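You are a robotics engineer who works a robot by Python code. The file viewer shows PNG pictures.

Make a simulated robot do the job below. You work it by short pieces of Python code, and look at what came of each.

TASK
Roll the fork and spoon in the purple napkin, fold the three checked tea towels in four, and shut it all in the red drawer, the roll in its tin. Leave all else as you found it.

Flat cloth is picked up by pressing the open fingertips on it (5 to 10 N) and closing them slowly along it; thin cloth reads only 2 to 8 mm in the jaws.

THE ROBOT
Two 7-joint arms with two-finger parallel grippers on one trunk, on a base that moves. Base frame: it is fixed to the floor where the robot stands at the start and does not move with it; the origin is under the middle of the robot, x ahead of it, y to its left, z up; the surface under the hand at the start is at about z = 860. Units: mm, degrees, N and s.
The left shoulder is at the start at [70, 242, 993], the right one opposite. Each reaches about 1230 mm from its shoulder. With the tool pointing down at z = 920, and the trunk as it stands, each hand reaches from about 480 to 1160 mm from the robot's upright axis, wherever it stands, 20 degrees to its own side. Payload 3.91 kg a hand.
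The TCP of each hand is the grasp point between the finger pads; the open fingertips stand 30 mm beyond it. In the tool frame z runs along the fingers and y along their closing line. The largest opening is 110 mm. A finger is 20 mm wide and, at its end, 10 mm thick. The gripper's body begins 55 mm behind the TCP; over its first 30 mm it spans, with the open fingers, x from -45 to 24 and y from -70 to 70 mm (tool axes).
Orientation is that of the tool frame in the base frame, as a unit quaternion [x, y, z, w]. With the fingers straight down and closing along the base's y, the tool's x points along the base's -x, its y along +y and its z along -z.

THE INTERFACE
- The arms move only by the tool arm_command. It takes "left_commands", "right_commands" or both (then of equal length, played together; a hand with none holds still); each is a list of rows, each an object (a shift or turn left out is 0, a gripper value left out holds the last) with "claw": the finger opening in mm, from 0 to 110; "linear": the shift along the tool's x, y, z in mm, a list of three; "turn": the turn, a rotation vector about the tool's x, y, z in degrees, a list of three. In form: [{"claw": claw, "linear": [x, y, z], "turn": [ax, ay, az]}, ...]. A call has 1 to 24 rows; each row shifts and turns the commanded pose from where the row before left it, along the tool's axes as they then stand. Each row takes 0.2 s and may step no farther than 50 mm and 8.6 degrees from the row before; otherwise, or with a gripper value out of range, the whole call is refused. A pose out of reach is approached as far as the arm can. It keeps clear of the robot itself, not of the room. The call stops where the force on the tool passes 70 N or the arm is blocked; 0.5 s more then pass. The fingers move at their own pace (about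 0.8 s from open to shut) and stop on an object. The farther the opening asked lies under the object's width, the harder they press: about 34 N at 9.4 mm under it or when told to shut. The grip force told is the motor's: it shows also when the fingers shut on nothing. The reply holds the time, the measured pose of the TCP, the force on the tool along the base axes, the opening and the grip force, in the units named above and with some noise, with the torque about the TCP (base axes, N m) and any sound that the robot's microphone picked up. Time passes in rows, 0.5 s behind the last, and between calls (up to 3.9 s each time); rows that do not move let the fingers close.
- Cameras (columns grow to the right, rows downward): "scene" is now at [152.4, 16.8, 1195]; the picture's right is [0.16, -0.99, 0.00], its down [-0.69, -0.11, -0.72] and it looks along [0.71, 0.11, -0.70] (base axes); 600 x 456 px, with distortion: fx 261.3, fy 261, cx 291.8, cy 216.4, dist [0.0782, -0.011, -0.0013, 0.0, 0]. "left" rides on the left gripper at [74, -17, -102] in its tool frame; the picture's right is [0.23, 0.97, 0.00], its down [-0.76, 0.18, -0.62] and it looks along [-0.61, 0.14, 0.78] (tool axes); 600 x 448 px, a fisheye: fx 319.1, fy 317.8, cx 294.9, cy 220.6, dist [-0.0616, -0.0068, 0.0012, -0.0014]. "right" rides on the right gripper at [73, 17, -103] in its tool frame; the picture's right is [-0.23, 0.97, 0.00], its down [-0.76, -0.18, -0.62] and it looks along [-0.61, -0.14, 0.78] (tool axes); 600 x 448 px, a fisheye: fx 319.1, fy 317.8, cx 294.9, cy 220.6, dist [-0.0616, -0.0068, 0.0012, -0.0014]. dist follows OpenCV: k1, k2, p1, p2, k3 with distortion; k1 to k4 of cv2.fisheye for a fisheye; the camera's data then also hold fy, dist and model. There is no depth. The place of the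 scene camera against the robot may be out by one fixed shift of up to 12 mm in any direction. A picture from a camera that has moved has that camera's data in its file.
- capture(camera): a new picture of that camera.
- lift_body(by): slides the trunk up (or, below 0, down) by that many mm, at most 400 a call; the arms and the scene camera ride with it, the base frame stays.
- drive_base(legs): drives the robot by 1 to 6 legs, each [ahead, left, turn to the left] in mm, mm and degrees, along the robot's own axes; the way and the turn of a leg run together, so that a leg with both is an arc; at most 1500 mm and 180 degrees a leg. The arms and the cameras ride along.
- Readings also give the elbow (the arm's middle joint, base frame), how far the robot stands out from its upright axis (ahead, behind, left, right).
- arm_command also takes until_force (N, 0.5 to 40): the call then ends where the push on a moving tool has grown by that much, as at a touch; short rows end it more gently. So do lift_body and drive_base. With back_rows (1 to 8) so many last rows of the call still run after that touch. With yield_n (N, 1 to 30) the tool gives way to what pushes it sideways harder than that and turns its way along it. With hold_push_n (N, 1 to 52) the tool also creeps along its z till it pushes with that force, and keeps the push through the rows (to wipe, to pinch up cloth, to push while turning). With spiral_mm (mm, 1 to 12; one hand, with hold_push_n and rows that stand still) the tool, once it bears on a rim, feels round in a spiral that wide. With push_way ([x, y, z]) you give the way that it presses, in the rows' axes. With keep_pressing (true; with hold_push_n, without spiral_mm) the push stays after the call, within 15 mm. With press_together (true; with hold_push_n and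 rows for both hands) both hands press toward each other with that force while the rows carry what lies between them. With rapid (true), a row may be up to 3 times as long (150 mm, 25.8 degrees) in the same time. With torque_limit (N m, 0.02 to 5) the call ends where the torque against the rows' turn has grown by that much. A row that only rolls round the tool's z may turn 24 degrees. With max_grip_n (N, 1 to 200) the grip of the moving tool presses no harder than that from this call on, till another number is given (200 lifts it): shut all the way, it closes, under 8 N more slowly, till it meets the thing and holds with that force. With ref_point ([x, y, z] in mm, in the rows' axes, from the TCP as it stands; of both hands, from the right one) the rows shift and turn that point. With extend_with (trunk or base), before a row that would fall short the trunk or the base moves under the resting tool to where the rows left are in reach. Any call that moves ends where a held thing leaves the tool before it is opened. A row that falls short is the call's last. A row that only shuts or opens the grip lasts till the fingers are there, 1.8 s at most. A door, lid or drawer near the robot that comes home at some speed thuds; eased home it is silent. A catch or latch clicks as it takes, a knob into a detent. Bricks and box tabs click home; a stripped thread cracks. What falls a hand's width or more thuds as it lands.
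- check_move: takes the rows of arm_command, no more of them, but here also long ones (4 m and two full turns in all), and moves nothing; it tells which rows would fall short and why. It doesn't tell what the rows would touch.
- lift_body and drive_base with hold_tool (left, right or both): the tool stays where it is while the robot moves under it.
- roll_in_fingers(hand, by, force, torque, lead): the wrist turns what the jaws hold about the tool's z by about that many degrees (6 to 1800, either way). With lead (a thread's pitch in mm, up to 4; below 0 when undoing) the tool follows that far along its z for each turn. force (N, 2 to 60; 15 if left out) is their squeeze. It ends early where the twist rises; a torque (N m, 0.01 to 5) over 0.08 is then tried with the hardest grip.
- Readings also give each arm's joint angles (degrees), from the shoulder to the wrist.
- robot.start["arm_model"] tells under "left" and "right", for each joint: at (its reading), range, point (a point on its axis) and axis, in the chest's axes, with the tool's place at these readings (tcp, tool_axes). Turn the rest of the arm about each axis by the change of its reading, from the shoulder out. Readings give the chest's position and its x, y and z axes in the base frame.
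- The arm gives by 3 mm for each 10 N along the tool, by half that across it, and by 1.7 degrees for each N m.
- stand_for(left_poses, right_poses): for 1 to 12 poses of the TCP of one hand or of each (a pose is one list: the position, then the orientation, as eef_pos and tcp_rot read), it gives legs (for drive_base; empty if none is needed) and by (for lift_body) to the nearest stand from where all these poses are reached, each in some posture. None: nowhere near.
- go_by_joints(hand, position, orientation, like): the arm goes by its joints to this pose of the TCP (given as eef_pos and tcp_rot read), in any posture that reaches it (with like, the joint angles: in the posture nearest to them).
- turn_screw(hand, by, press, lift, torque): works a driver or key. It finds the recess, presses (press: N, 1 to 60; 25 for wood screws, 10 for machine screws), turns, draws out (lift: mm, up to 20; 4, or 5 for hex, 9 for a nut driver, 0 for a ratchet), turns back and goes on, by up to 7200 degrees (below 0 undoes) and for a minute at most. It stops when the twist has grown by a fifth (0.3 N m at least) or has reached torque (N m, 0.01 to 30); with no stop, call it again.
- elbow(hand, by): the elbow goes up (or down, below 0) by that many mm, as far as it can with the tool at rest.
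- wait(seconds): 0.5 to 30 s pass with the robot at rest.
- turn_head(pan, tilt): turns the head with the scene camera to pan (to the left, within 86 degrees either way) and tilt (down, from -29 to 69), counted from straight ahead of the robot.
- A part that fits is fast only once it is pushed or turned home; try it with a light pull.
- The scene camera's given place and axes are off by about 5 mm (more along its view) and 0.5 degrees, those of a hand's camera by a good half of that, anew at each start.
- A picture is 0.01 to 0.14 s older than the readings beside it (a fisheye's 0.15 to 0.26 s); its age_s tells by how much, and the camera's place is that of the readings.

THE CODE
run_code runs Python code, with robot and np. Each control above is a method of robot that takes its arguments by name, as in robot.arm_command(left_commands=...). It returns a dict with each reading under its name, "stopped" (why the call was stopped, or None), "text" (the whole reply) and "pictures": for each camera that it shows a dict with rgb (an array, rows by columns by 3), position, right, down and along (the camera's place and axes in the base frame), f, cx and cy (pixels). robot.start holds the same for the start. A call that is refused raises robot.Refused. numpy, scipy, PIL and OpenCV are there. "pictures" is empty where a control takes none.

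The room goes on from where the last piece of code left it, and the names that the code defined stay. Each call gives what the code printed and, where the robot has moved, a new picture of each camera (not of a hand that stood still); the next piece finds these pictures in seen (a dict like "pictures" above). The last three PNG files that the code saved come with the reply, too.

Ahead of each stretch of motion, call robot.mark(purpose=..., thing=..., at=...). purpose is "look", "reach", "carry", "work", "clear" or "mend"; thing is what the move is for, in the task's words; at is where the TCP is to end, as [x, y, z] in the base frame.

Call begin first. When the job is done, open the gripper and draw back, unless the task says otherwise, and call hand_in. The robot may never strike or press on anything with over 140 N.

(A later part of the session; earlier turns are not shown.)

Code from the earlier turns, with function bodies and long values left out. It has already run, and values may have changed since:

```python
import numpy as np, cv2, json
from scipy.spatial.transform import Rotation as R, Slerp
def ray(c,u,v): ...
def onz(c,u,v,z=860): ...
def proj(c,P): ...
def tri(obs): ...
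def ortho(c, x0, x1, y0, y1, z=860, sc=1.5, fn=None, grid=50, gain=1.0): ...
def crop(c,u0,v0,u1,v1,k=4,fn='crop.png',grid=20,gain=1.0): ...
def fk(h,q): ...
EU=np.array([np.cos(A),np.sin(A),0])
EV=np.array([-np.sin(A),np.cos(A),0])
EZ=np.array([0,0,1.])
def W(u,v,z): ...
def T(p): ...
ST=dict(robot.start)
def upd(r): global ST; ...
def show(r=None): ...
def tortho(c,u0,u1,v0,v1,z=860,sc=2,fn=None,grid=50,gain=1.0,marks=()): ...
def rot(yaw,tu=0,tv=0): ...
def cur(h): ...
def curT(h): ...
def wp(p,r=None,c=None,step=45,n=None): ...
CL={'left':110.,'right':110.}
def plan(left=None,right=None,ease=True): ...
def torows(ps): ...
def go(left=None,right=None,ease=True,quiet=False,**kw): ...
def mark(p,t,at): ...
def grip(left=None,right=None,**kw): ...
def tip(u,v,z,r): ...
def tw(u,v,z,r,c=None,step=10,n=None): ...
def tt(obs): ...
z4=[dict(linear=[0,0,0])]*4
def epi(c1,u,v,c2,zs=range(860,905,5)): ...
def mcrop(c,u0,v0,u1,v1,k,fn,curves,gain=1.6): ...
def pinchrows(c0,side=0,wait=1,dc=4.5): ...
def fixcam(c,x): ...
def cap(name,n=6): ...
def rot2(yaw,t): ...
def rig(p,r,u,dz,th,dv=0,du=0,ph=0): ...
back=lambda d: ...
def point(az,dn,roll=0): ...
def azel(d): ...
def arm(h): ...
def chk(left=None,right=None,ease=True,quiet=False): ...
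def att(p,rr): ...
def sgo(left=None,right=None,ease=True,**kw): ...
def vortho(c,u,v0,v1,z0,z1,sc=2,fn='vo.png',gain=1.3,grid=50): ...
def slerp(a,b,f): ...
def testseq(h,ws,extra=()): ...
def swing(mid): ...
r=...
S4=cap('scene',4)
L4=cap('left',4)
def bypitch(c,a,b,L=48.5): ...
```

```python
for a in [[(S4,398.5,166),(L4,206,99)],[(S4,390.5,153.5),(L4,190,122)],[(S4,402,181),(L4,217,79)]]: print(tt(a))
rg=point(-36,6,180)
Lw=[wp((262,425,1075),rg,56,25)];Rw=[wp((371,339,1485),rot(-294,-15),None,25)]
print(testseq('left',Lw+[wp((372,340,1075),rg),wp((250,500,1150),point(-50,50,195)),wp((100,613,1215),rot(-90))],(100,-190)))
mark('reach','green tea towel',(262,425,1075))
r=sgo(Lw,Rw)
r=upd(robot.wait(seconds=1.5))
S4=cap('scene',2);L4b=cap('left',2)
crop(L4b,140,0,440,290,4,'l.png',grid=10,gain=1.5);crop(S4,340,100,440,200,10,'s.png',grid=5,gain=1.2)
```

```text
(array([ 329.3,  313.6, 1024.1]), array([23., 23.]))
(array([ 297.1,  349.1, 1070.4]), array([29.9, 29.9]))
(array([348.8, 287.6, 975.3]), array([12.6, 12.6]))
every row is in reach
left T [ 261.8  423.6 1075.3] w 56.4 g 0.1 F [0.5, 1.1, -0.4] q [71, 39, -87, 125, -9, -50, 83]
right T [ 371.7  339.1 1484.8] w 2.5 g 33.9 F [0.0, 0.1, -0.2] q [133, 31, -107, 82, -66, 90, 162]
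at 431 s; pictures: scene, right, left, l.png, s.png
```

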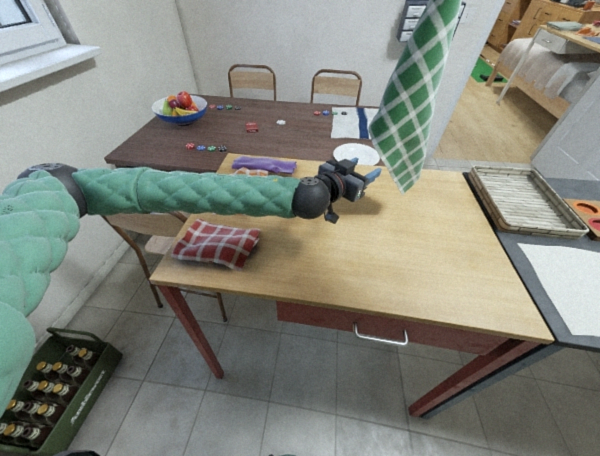

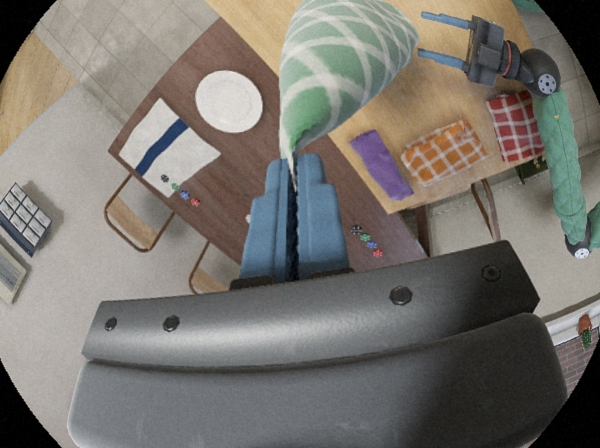

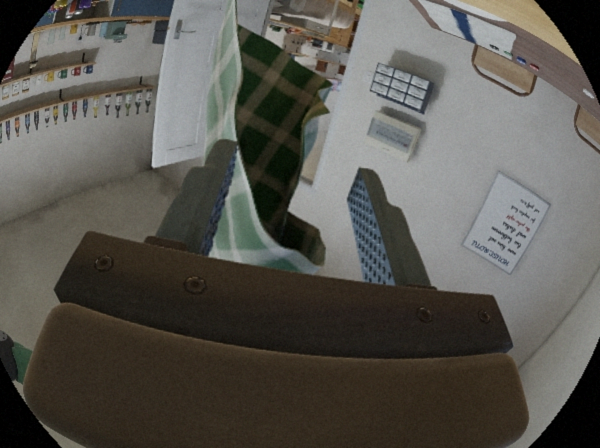

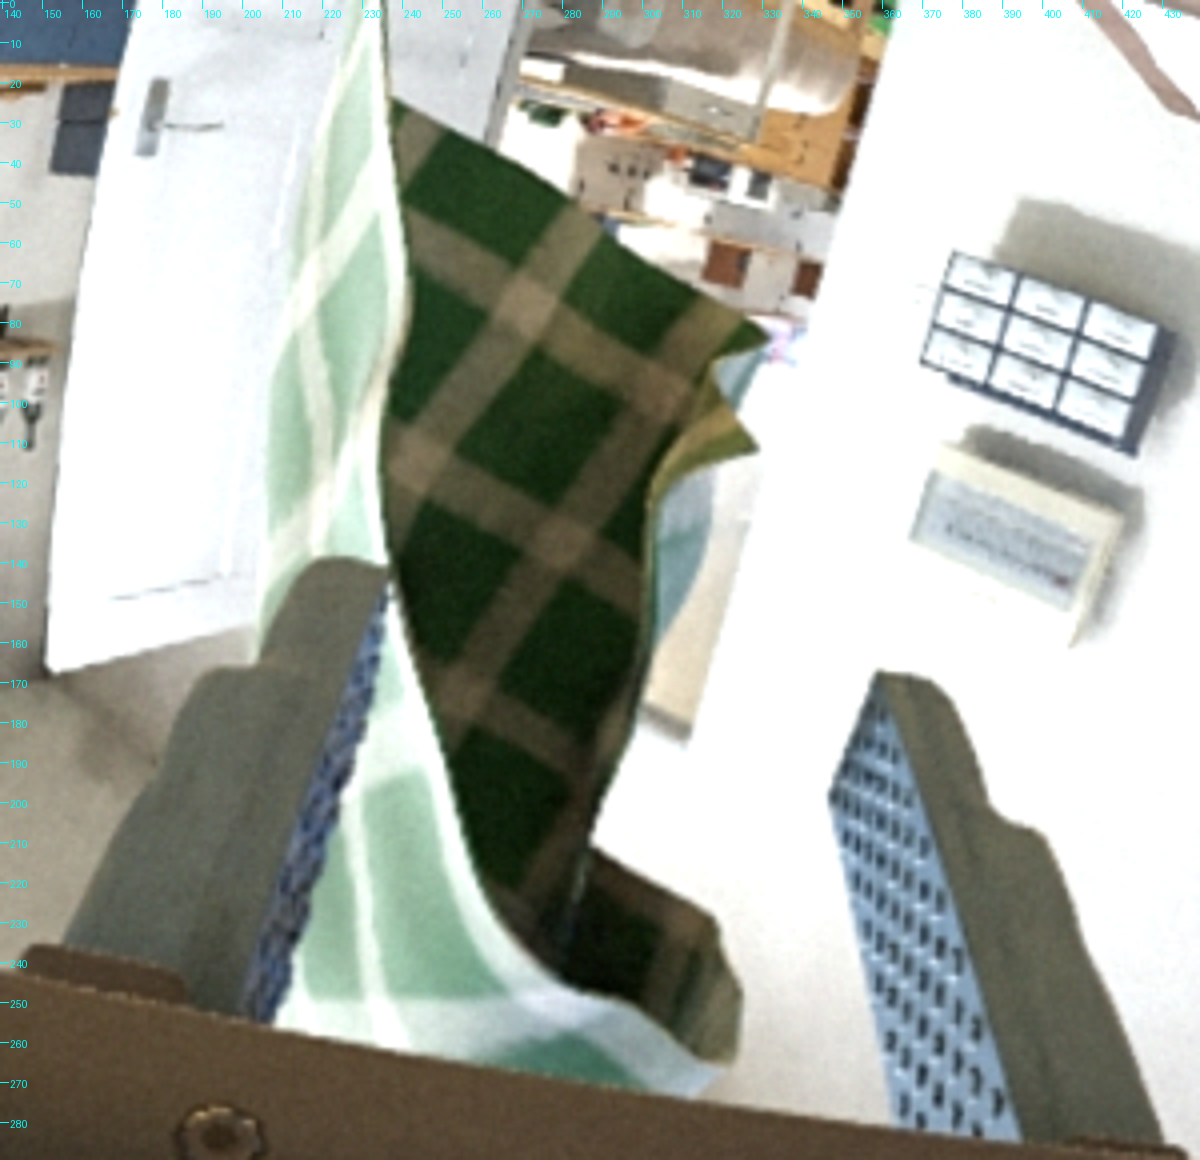

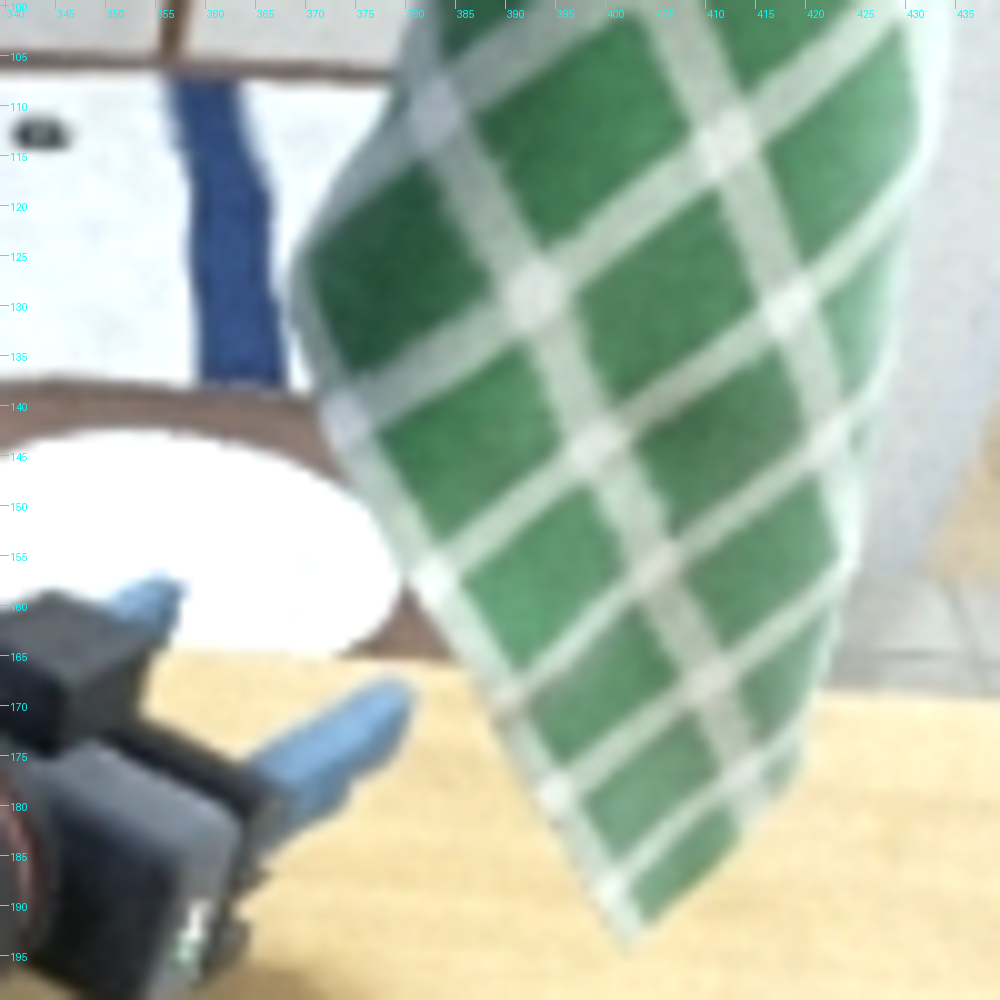

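```python
def moved(c,ax,ang,dz):
    Q=R.from_rotvec(EZ*np.radians(ang));a=W(ax[0],ax[1],0);d=dict(c)
    d['position']=a+Q.apply(np.array(c['position'])-a)+EZ*dz
    for k in('right','down','along'): d[k]=Q.apply(np.array(c[k],float))
    return d
print(T(L4b['position']).round())
for ang in(-22,-30,-38):
    Lm=moved(L4,(379,325),ang,18)
    print(ang,'corner',tt([(Lm,246,143),(L4b,329,112)]),'bend',tt([(Lm,293,139),(L4b,331,83)]),'x',tt([(Lm,235,123),(L4b,272,76)]))
d=ray(L4b,329,112);d=d[1] if isinstance(d,tuple) else d
for s in(200,220,240,260,280): print(s,T(np.array(L4b['position'])+d/np.linalg.norm(d)*s).round())
print('diag',T(onz(S4,402,194,954)).round(),'wall',[tt([(S4,*a),(L4b,*b)]) for a,b in[((383,158),(233,102)),((390.5,169.5),(234,45)),((374,142),(244,190)),((383,158),(244,190)),((390.5,169.5),(233,102))]])
```

```text
[ 163.  474. 1012.]
-22 corner (array([ 373.6,  368.6, 1064.5]), array([8., 8.])) bend (array([ 455.8,  324.5, 1044.1]), array([0.7, 0.7])) x (array([ 366.9,  317.8, 1042.2]), array([0.3, 0.3]))
-30 corner (array([ 379.5,  366.5, 1065. ]), array([7.1, 7.1])) bend (array([ 450.7,  326.7, 1044.8]), array([2.1, 2.1])) x (array([ 366.2,  318.5, 1042.1]), array([0.2, 0.2]))
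-38 corner (array([ 385. ,  364.4, 1065.4]), array([6.4, 6.4])) bend (array([ 448. ,  327.8, 1045.6]), array([3.1, 3.1])) x (array([ 365.4,  319.1, 1041.9]), array([0.2, 0.2]))
200 [ 340.  388. 1049.]
220 [ 358.  379. 1053.]
240 [ 375.  371. 1057.]
260 [ 393.  362. 1061.]
280 [ 411.  353. 1064.]
diag [335. 282. 954.] wall [(array([ 312.9,  353.3, 1065.2]), array([18.2, 18.2])), (array([ 323.3,  328. , 1028.1]), array([13.8, 13.8])), (array([ 307. ,  382.7, 1113.2]), array([20., 20.])), (array([ 287.7,  374.3, 1096.3]), array([1.3, 1.3])), (array([ 302.4,  343. , 1054.8]), array([0.4, 0.4]))]
at 431 s; pictures: none, as the robot has not moved
```

```python
rg=point(-50,2,180)
mark('reach','green tea towel',(377,369,1070))
r=sgo([wp((325,428,1072),rg,52,25),wp((377,369,1070),rg,50,18)],None)
Sx=cap('scene',2);Lx=cap('left',2)
crop(Lx,160,0,440,290,4,'l.png',grid=10,gain=1.5);crop(Sx,320,100,440,200,9,'s.png',grid=5,gain=1.2)
```

```text
left T [ 376.8  369.4 1070.2] w 50.5 g 0.1 F [0.7, 1.0, -0.4] q [72, 33, -84, 106, -13, -23, 87]
right T [ 371.1  338.8 1484.6] w 2.5 g 34.3 F [0.2, 0.1, -0.3] q [133, 31, -107, 83, -66, 90, 163]
at 433 s; pictures: scene, left, l.png, s.png
```

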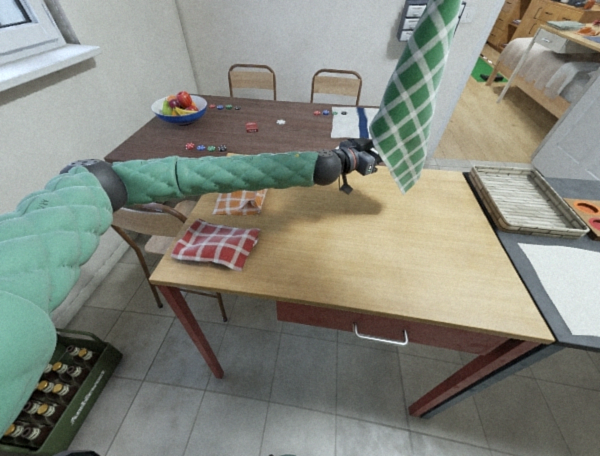

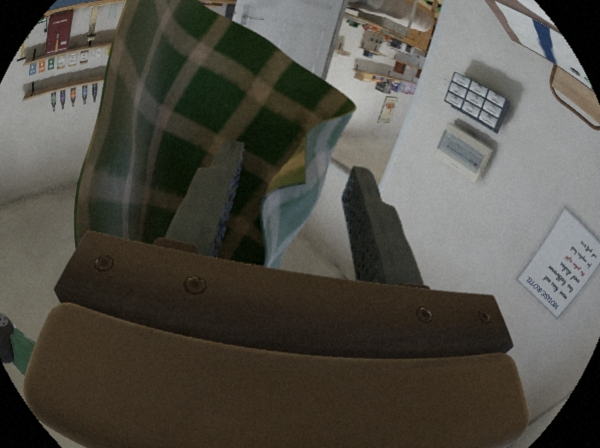

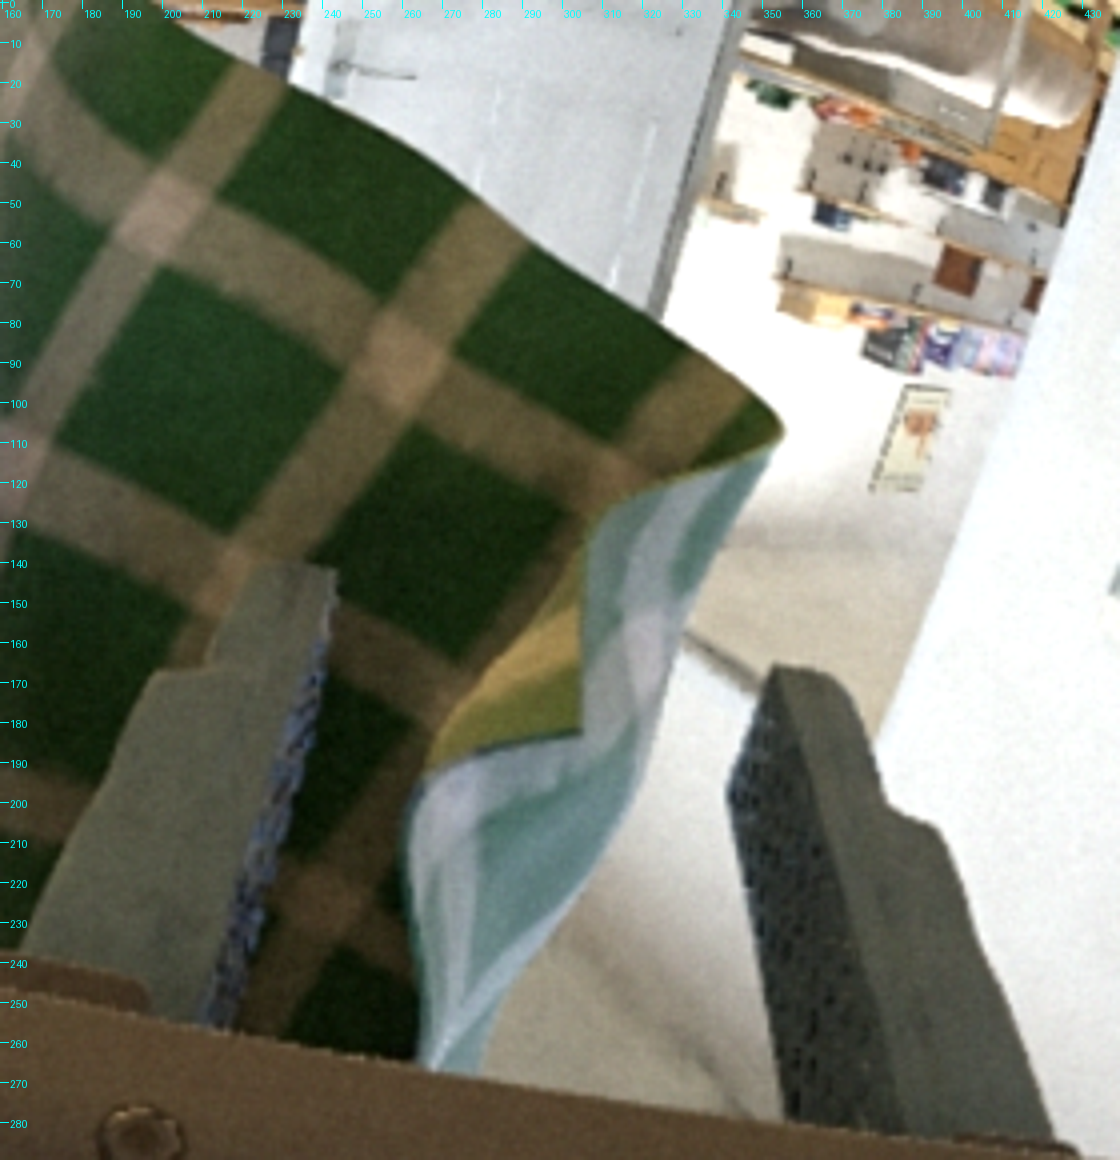

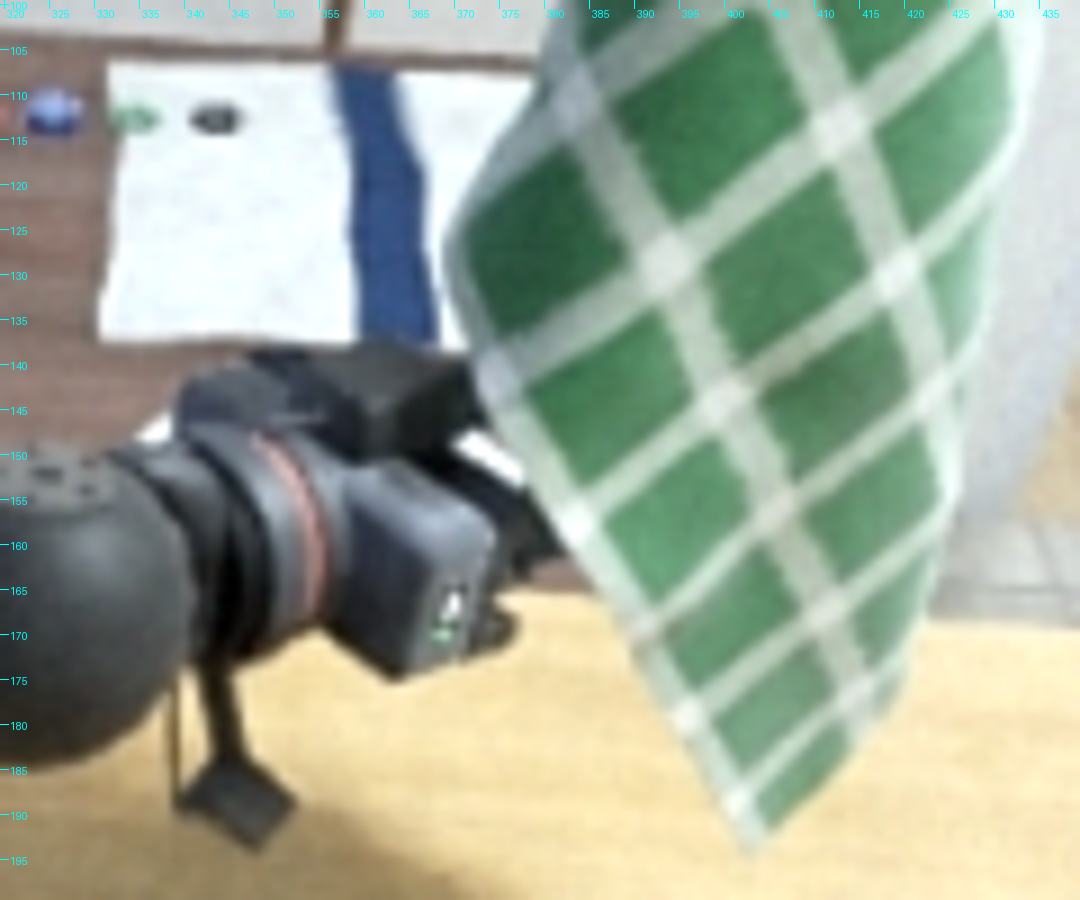

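```python
p,rr=cur('left')
for nm,a in dict(corner=[(Lx,305,183),(L4b,329,112)],bend=[(Lx,355,108),(L4b,331,83)],kink=[(Lx,308,128),(L4b,318,90)],edge=[(Lx,265,194),(L4b,304,122)],x=[(Lx,259,90),(L4b,272,76)]).items():
    q,res=tt(a);print(nm,q,res,'tool',rr.inv().apply(W(*q)-p).round(1))
```

```text
corner [ 377.1  369.9 1057.3] [0.1 0.1] tool [12.9  0.5  0.2]
bend [ 456.1  325.2 1043.9] [0.7 0.7] tool [23.9 31.8 85.7]
kink [ 399.   344.1 1047. ] [0.3 0.3] tool [22.2  0.5 34.3]
edge [ 372.7  354.  1071.2] [0.3 0.3] tool [ -1.3 -13.1   9.1]
x [ 416.2  280.1 1048.9] [0.2 0.2] tool [ 18.4 -27.8  94.2]
at 433 s; pictures: none, as the robot has not moved
```

```python
mark('reach','green tea towel',(379,366,1070))
r=upd(robot.arm_command(left_commands=[dict(linear=[0,-3,4],claw=36.),dict(linear=[0,0,0],claw=0.),dict(linear=[0,0,0])]));CL['left']=0.;show(r)
def swing2(mid):
    Lw=[];Rw=[]
    for f in(0.15,0.3,0.45,0.6,0.8,1.0):
        a=np.radians(4+86*f);M=np.array([378,352,1268.])*(1-f)+np.array([75,407,1215.])*f+np.array([0,0,30*np.sin(np.pi*f)])
        d=np.array([0,-np.sin(a),np.cos(a)])*(368+24*f)/2
        Rw.append(tw(*(M+d),rot(-294+156*f,-15+27*f),None,40))
        rr=slerp(rg,mid,f/0.3) if f<=0.3 else slerp(mid,rot(-90),(f-0.3)/0.7)
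        Lw.append(wp(T(W(*(M-d))+rr.apply([10,0,0.])),rr,None,40))
    return Lw,Rw
if ST['left_width']>0.3:
    Lw,Rw=swing2(slerp(rg,rot(-90),0.3))
    t=testseq('left',Lw,(100,-190));print(t,testseq('right',Rw))
    if 'every row' in t:
        mark('work','green tea towel',(75,613,1215))
        r=sgo(Lw,Rw)
        r=upd(robot.wait(seconds=0.8))
        S5=cap('scene',3);vortho(S5,75,140,690,840,1300,2.2)
```

```text
left T [ 376.4  364.6 1071.4] w 2.1 g 34.5 F [0.7, 0.9, -0.5] q [72, 32, -84, 106, -13, -23, 86]
right T [ 371.3  338.9 1484.8] w 2.5 g 33.8 F [0.0, 0.2, -0.4] q [133, 31, -107, 83, -66, 90, 163]
every row is in reach every row is in reach
left T [  75.2  611.6 1214.9] w 2.1 g 33.7 F [1.8, -3.5, -0.8] q [105, 49, -85, 131, 108, -95, -6]
right T [  81.1  210.8 1242. ] w 2.5 g 34.1 F [-0.9, 4.0, -0.1] q [113, 62, -93, 126, -60, 102, 25]
at 444 s; pictures: scene, right, left, vo.png
```

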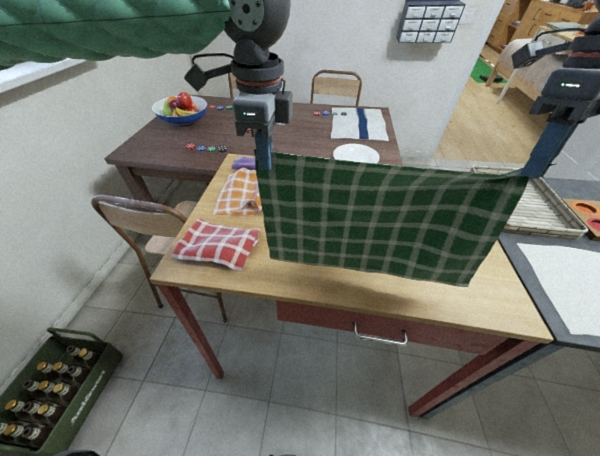

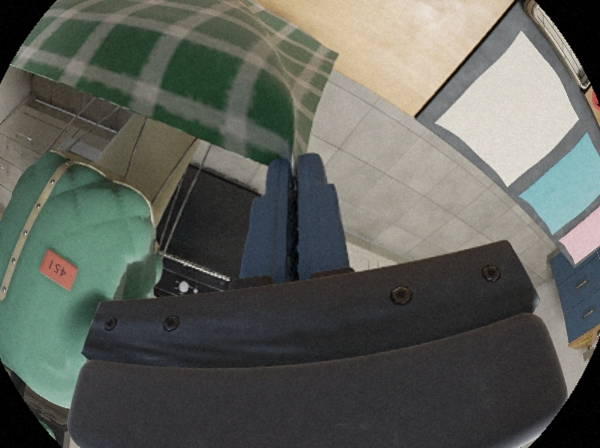

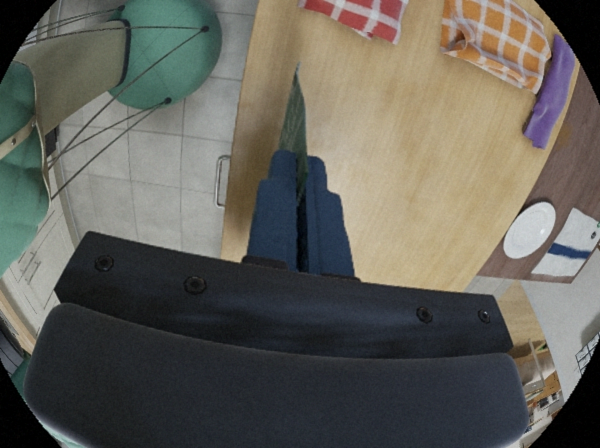

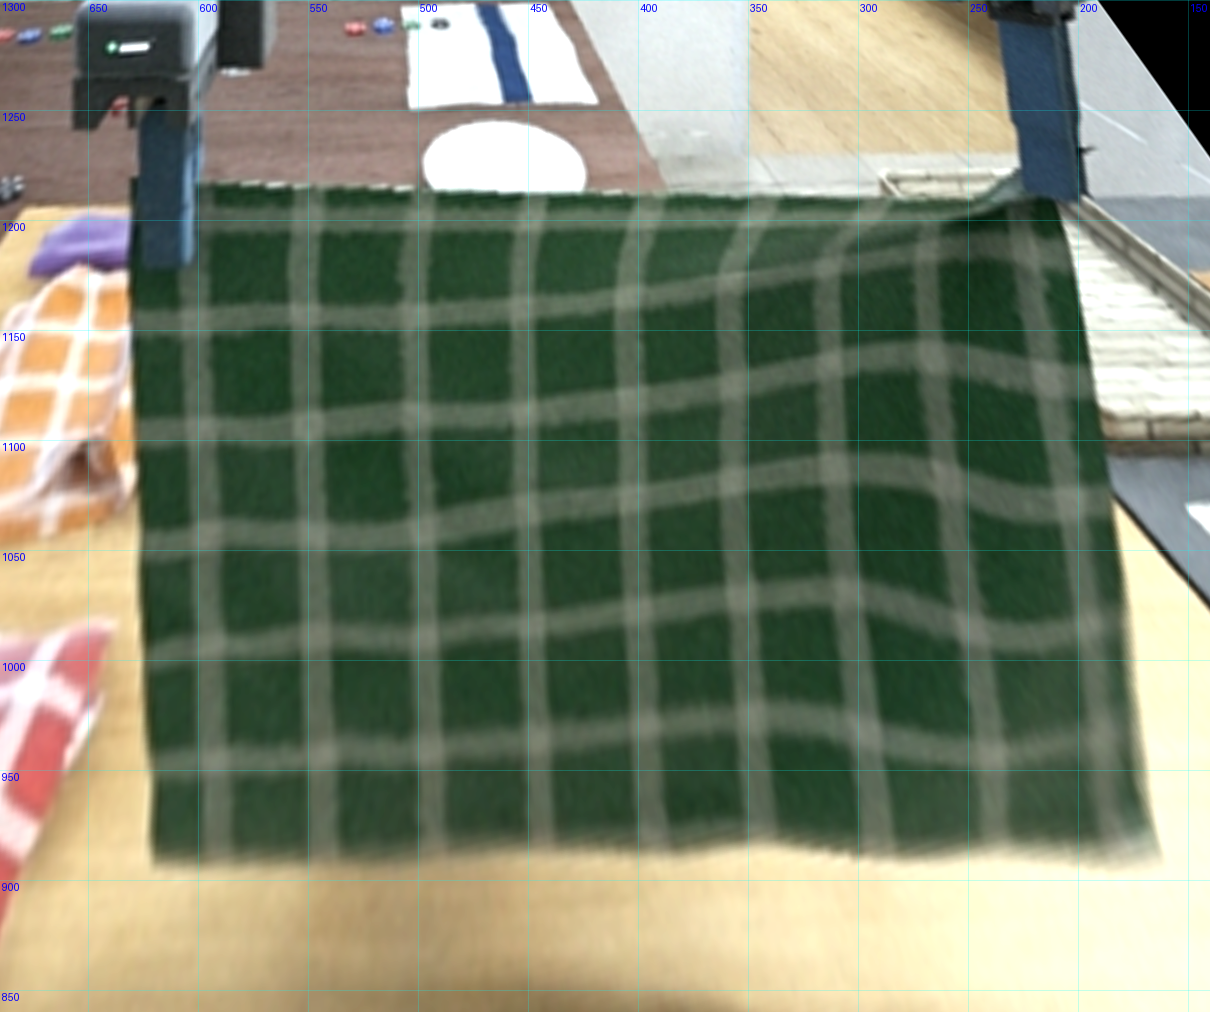

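```python
ks=[((78,611,1155),(78,215,1170),0,12),((112,611,1105),(112,215,1116),4,16),((200,611,1020),(200,215,1028),10,20),((290,611,978),(290,215,982),12,20),((378,611,975),(376,215,978),12,18)]
Lw=[tw(*a,rot(-90,t),None,26) for a,b,t,t2 in ks];Rw=[tw(*b,rot(-138,t2),None,26) for a,b,t,t2 in ks]
mark('work','green tea towel',(384,611,1004))
r=sgo(Lw,Rw)
S6=cap('scene',4);L6=cap('left',3);R6=cap('right',3);tortho(S6,90,400,140,690,862,2.3,'o.png')
```

```text
left T [ 384.2  610.7 1004.2] w 2.1 g 34.2 F [1.2, -2.4, -1.2] q [90, 33, -94, 86, 99, -92, -38]
right T [ 386.3  212.8 1007.6] w 2.5 g 33.5 F [-0.6, 2.7, 0.5] q [95, 40, -102, 83, -74, 95, 0]
at 449 s; pictures: scene, right, left, o.png
```

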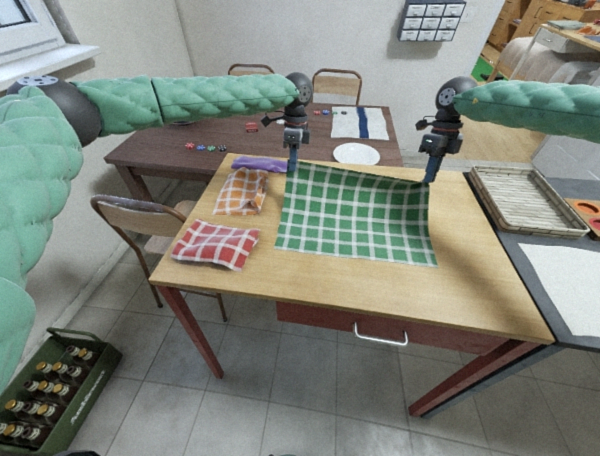

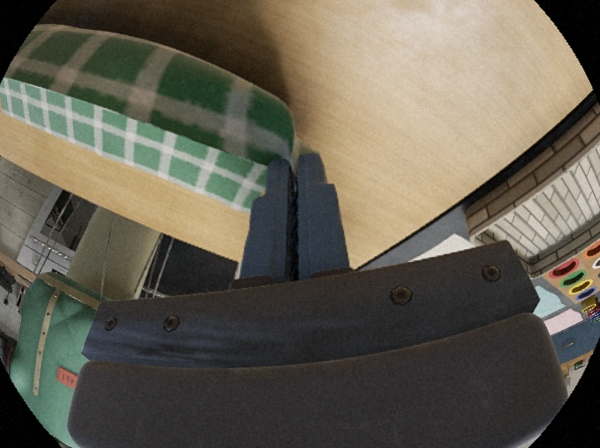

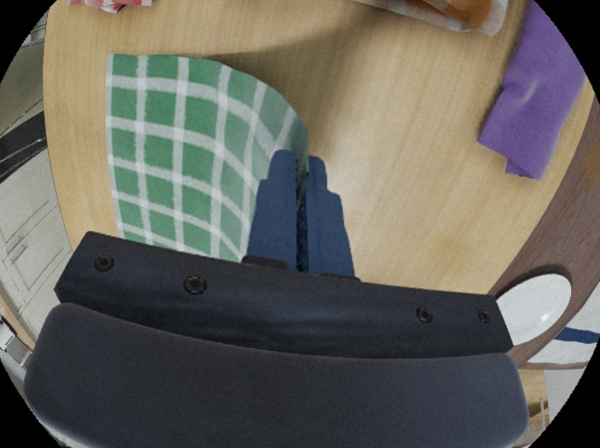

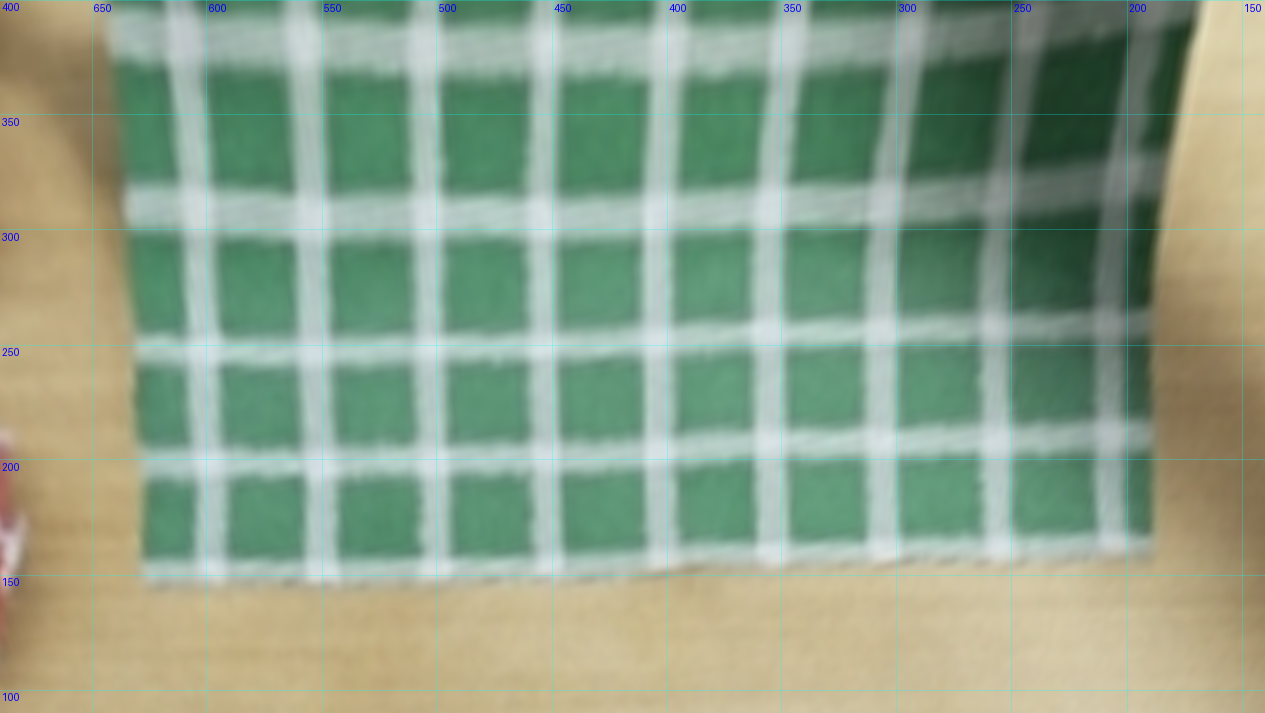

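```python
print(T(onz(L6,106,55,862)).round(1))
ks=[((287,612,984),(298,214,972),-8,6),((233,613,930),(250,213,924),-22,0),((196,613,893),(208,213,888),-38,-4),((180,613,877),(182,213,872),-47,-6)]
Lw=[tw(*a,rot(-90,t),None,20) for a,b,t,t2 in ks];Rw=[tw(*b,rot(-135,t2,min(t2,0)),None,20) for a,b,t,t2 in ks]
mark('work','green tea towel',(158,613,897))
r=sgo(Lw,Rw)
S6=cap('scene',4);L6=cap('left',3);R6=cap('right',3);tortho(S6,90,400,140,690,864,2.3,'o.png');crop(R6,100,0,500,290,3,'r.png');crop(L6,100,0,500,290,3,'l.png')
```

```text
[149.3 626.9 862. ]
left T [158.1 612.6 898. ] w 2.1 g 34.0 F [1.9, -3.8, -0.5] q [79, 48, -108, 135, 18, -82, 10]
right T [180.3 208.1 900.9] w 2.5 g 33.7 F [-1.2, 4.9, 0.5] q [88, 61, -106, 122, -104, 67, 18]
at 453 s; pictures: scene, right, left, o.png, r.png, l.png
```

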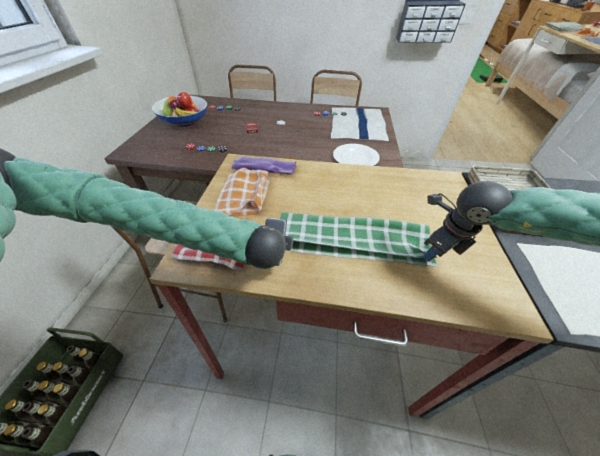

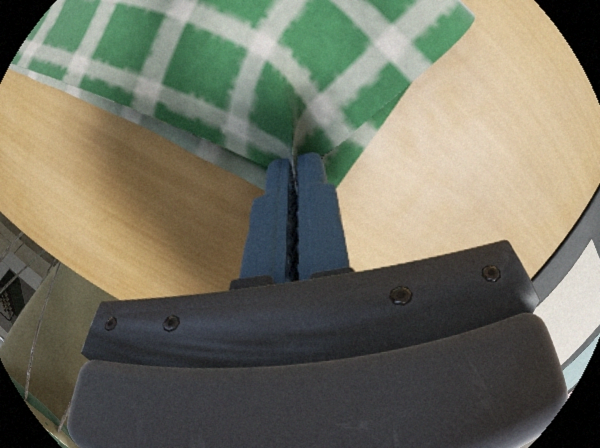

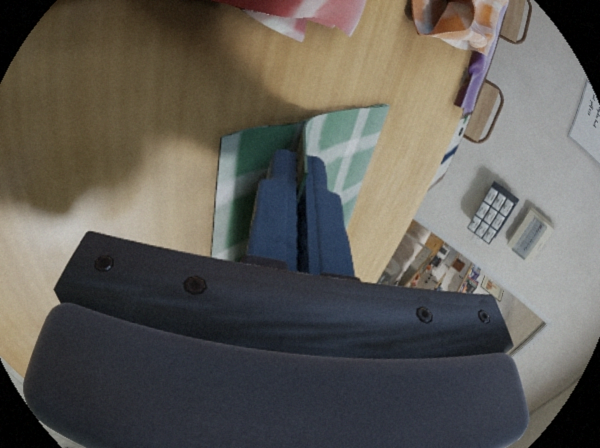

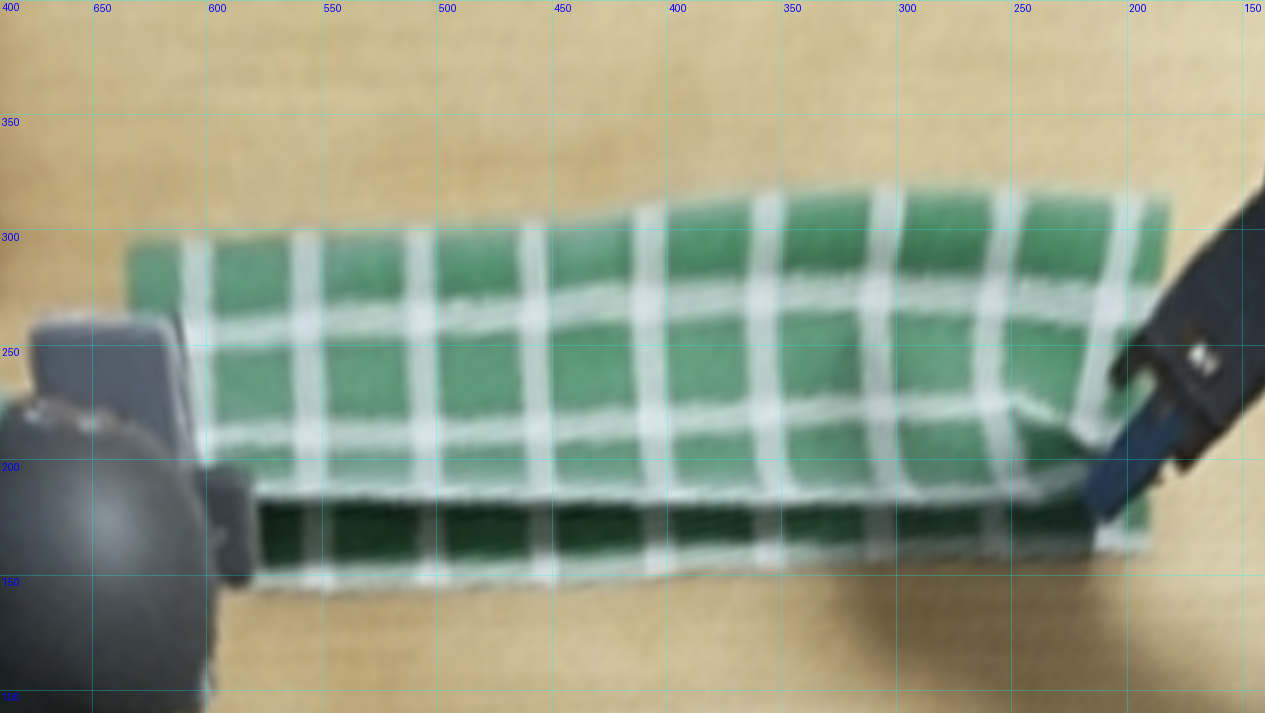

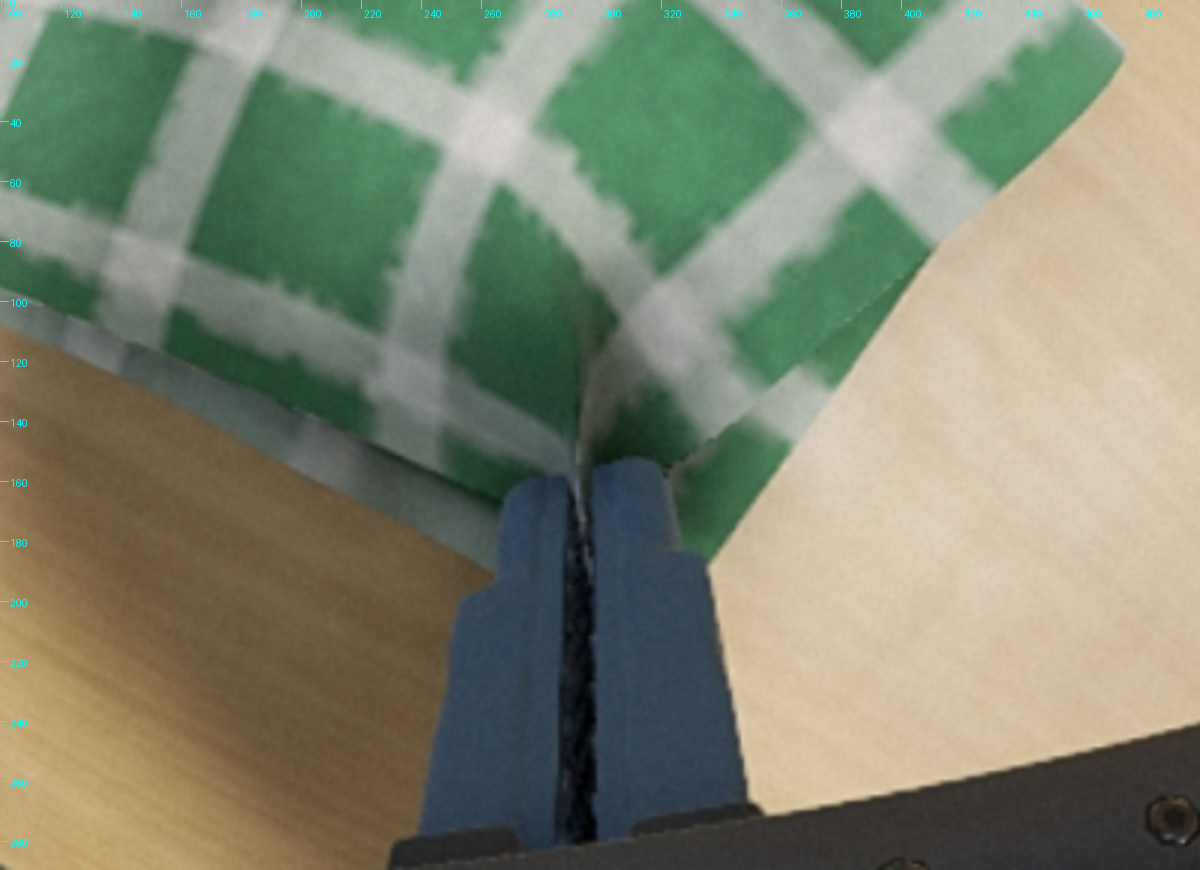

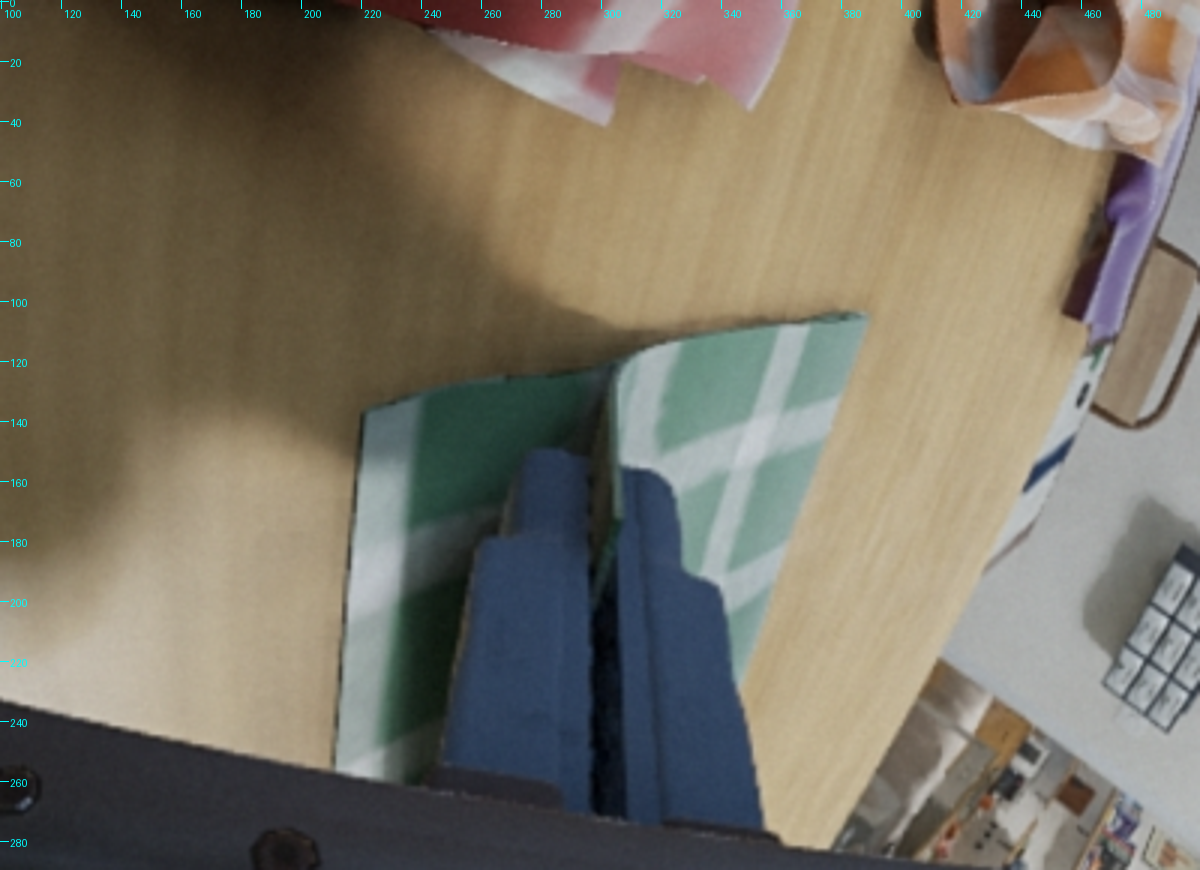

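```python
pL,rL=cur('left');pR,rR=cur('right');yL=rL.apply([0,1.,0]);zL=rL.apply([0,0,1.])
pL2=pL+yL*11-EV*2
mark('clear','green tea towel',(170,440,1000))
rN=rot(0,-10);rF=rot(-180,10)
Lw=[wp(T(pL2),rL,26,n=3),wp(T(pL2),rL,28,n=1),wp(T(pL2-zL*30-EU*12),rL,36,n=3),wp((135,560,990),rot(-55,-22),60,n=5),wp((150,425,990),rN,76,n=6)]
Rw=[wp(T(pR+EZ*3+EV*2),rR,34,n=3),wp(T(pR+EZ*6),rR,42,n=1),wp(T(pR+EZ*55-(EU+EV)*8),rR,46,n=3),wp((270,260,1000),rot(-160,5),60,n=5),wp((310,395,1000),rF,76,n=6)]
r=sgo(Lw,Rw,ease=False)
print([l for l in r['text'].split('\n') if 'stand' in l or 'ahead' in l or 'chest' in l])
S9=cap('scene',6);R9=cap('right',3);L9=cap('left',3);tortho(L9,110,360,150,670,864,2.5,'o.png',gain=1.15);tortho(R9,110,360,150,670,864,2.5,'o2.png');tortho(S9,110,360,150,670,864,2.5,'o3.png')
```

```text
left T [150.4 426.8 989.3] w 76.2 g 0.1 F [0.4, 0.1, -0.6] q [73, 26, -79, 120, 67, -100, 90]
right T [309.5 395.5 999.5] w 76.4 g 0.0 F [0.2, 0.0, 0.2] q [95, 33, -102, 97, -79, 85, 62]
['stands out: [890.0, 270.0, 520.0, 590.0]', 'chest position: [-17.6, 110.7, 1243.4]', 'chest axes: [[0.9736, 0.2282, -0.0108], [-0.2282, 0.9736, 0.0007], [0.0106, 0.0017, 0.9999]]']
at 458 s; pictures: scene, right, left, o.png, o2.png, o3.png
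```

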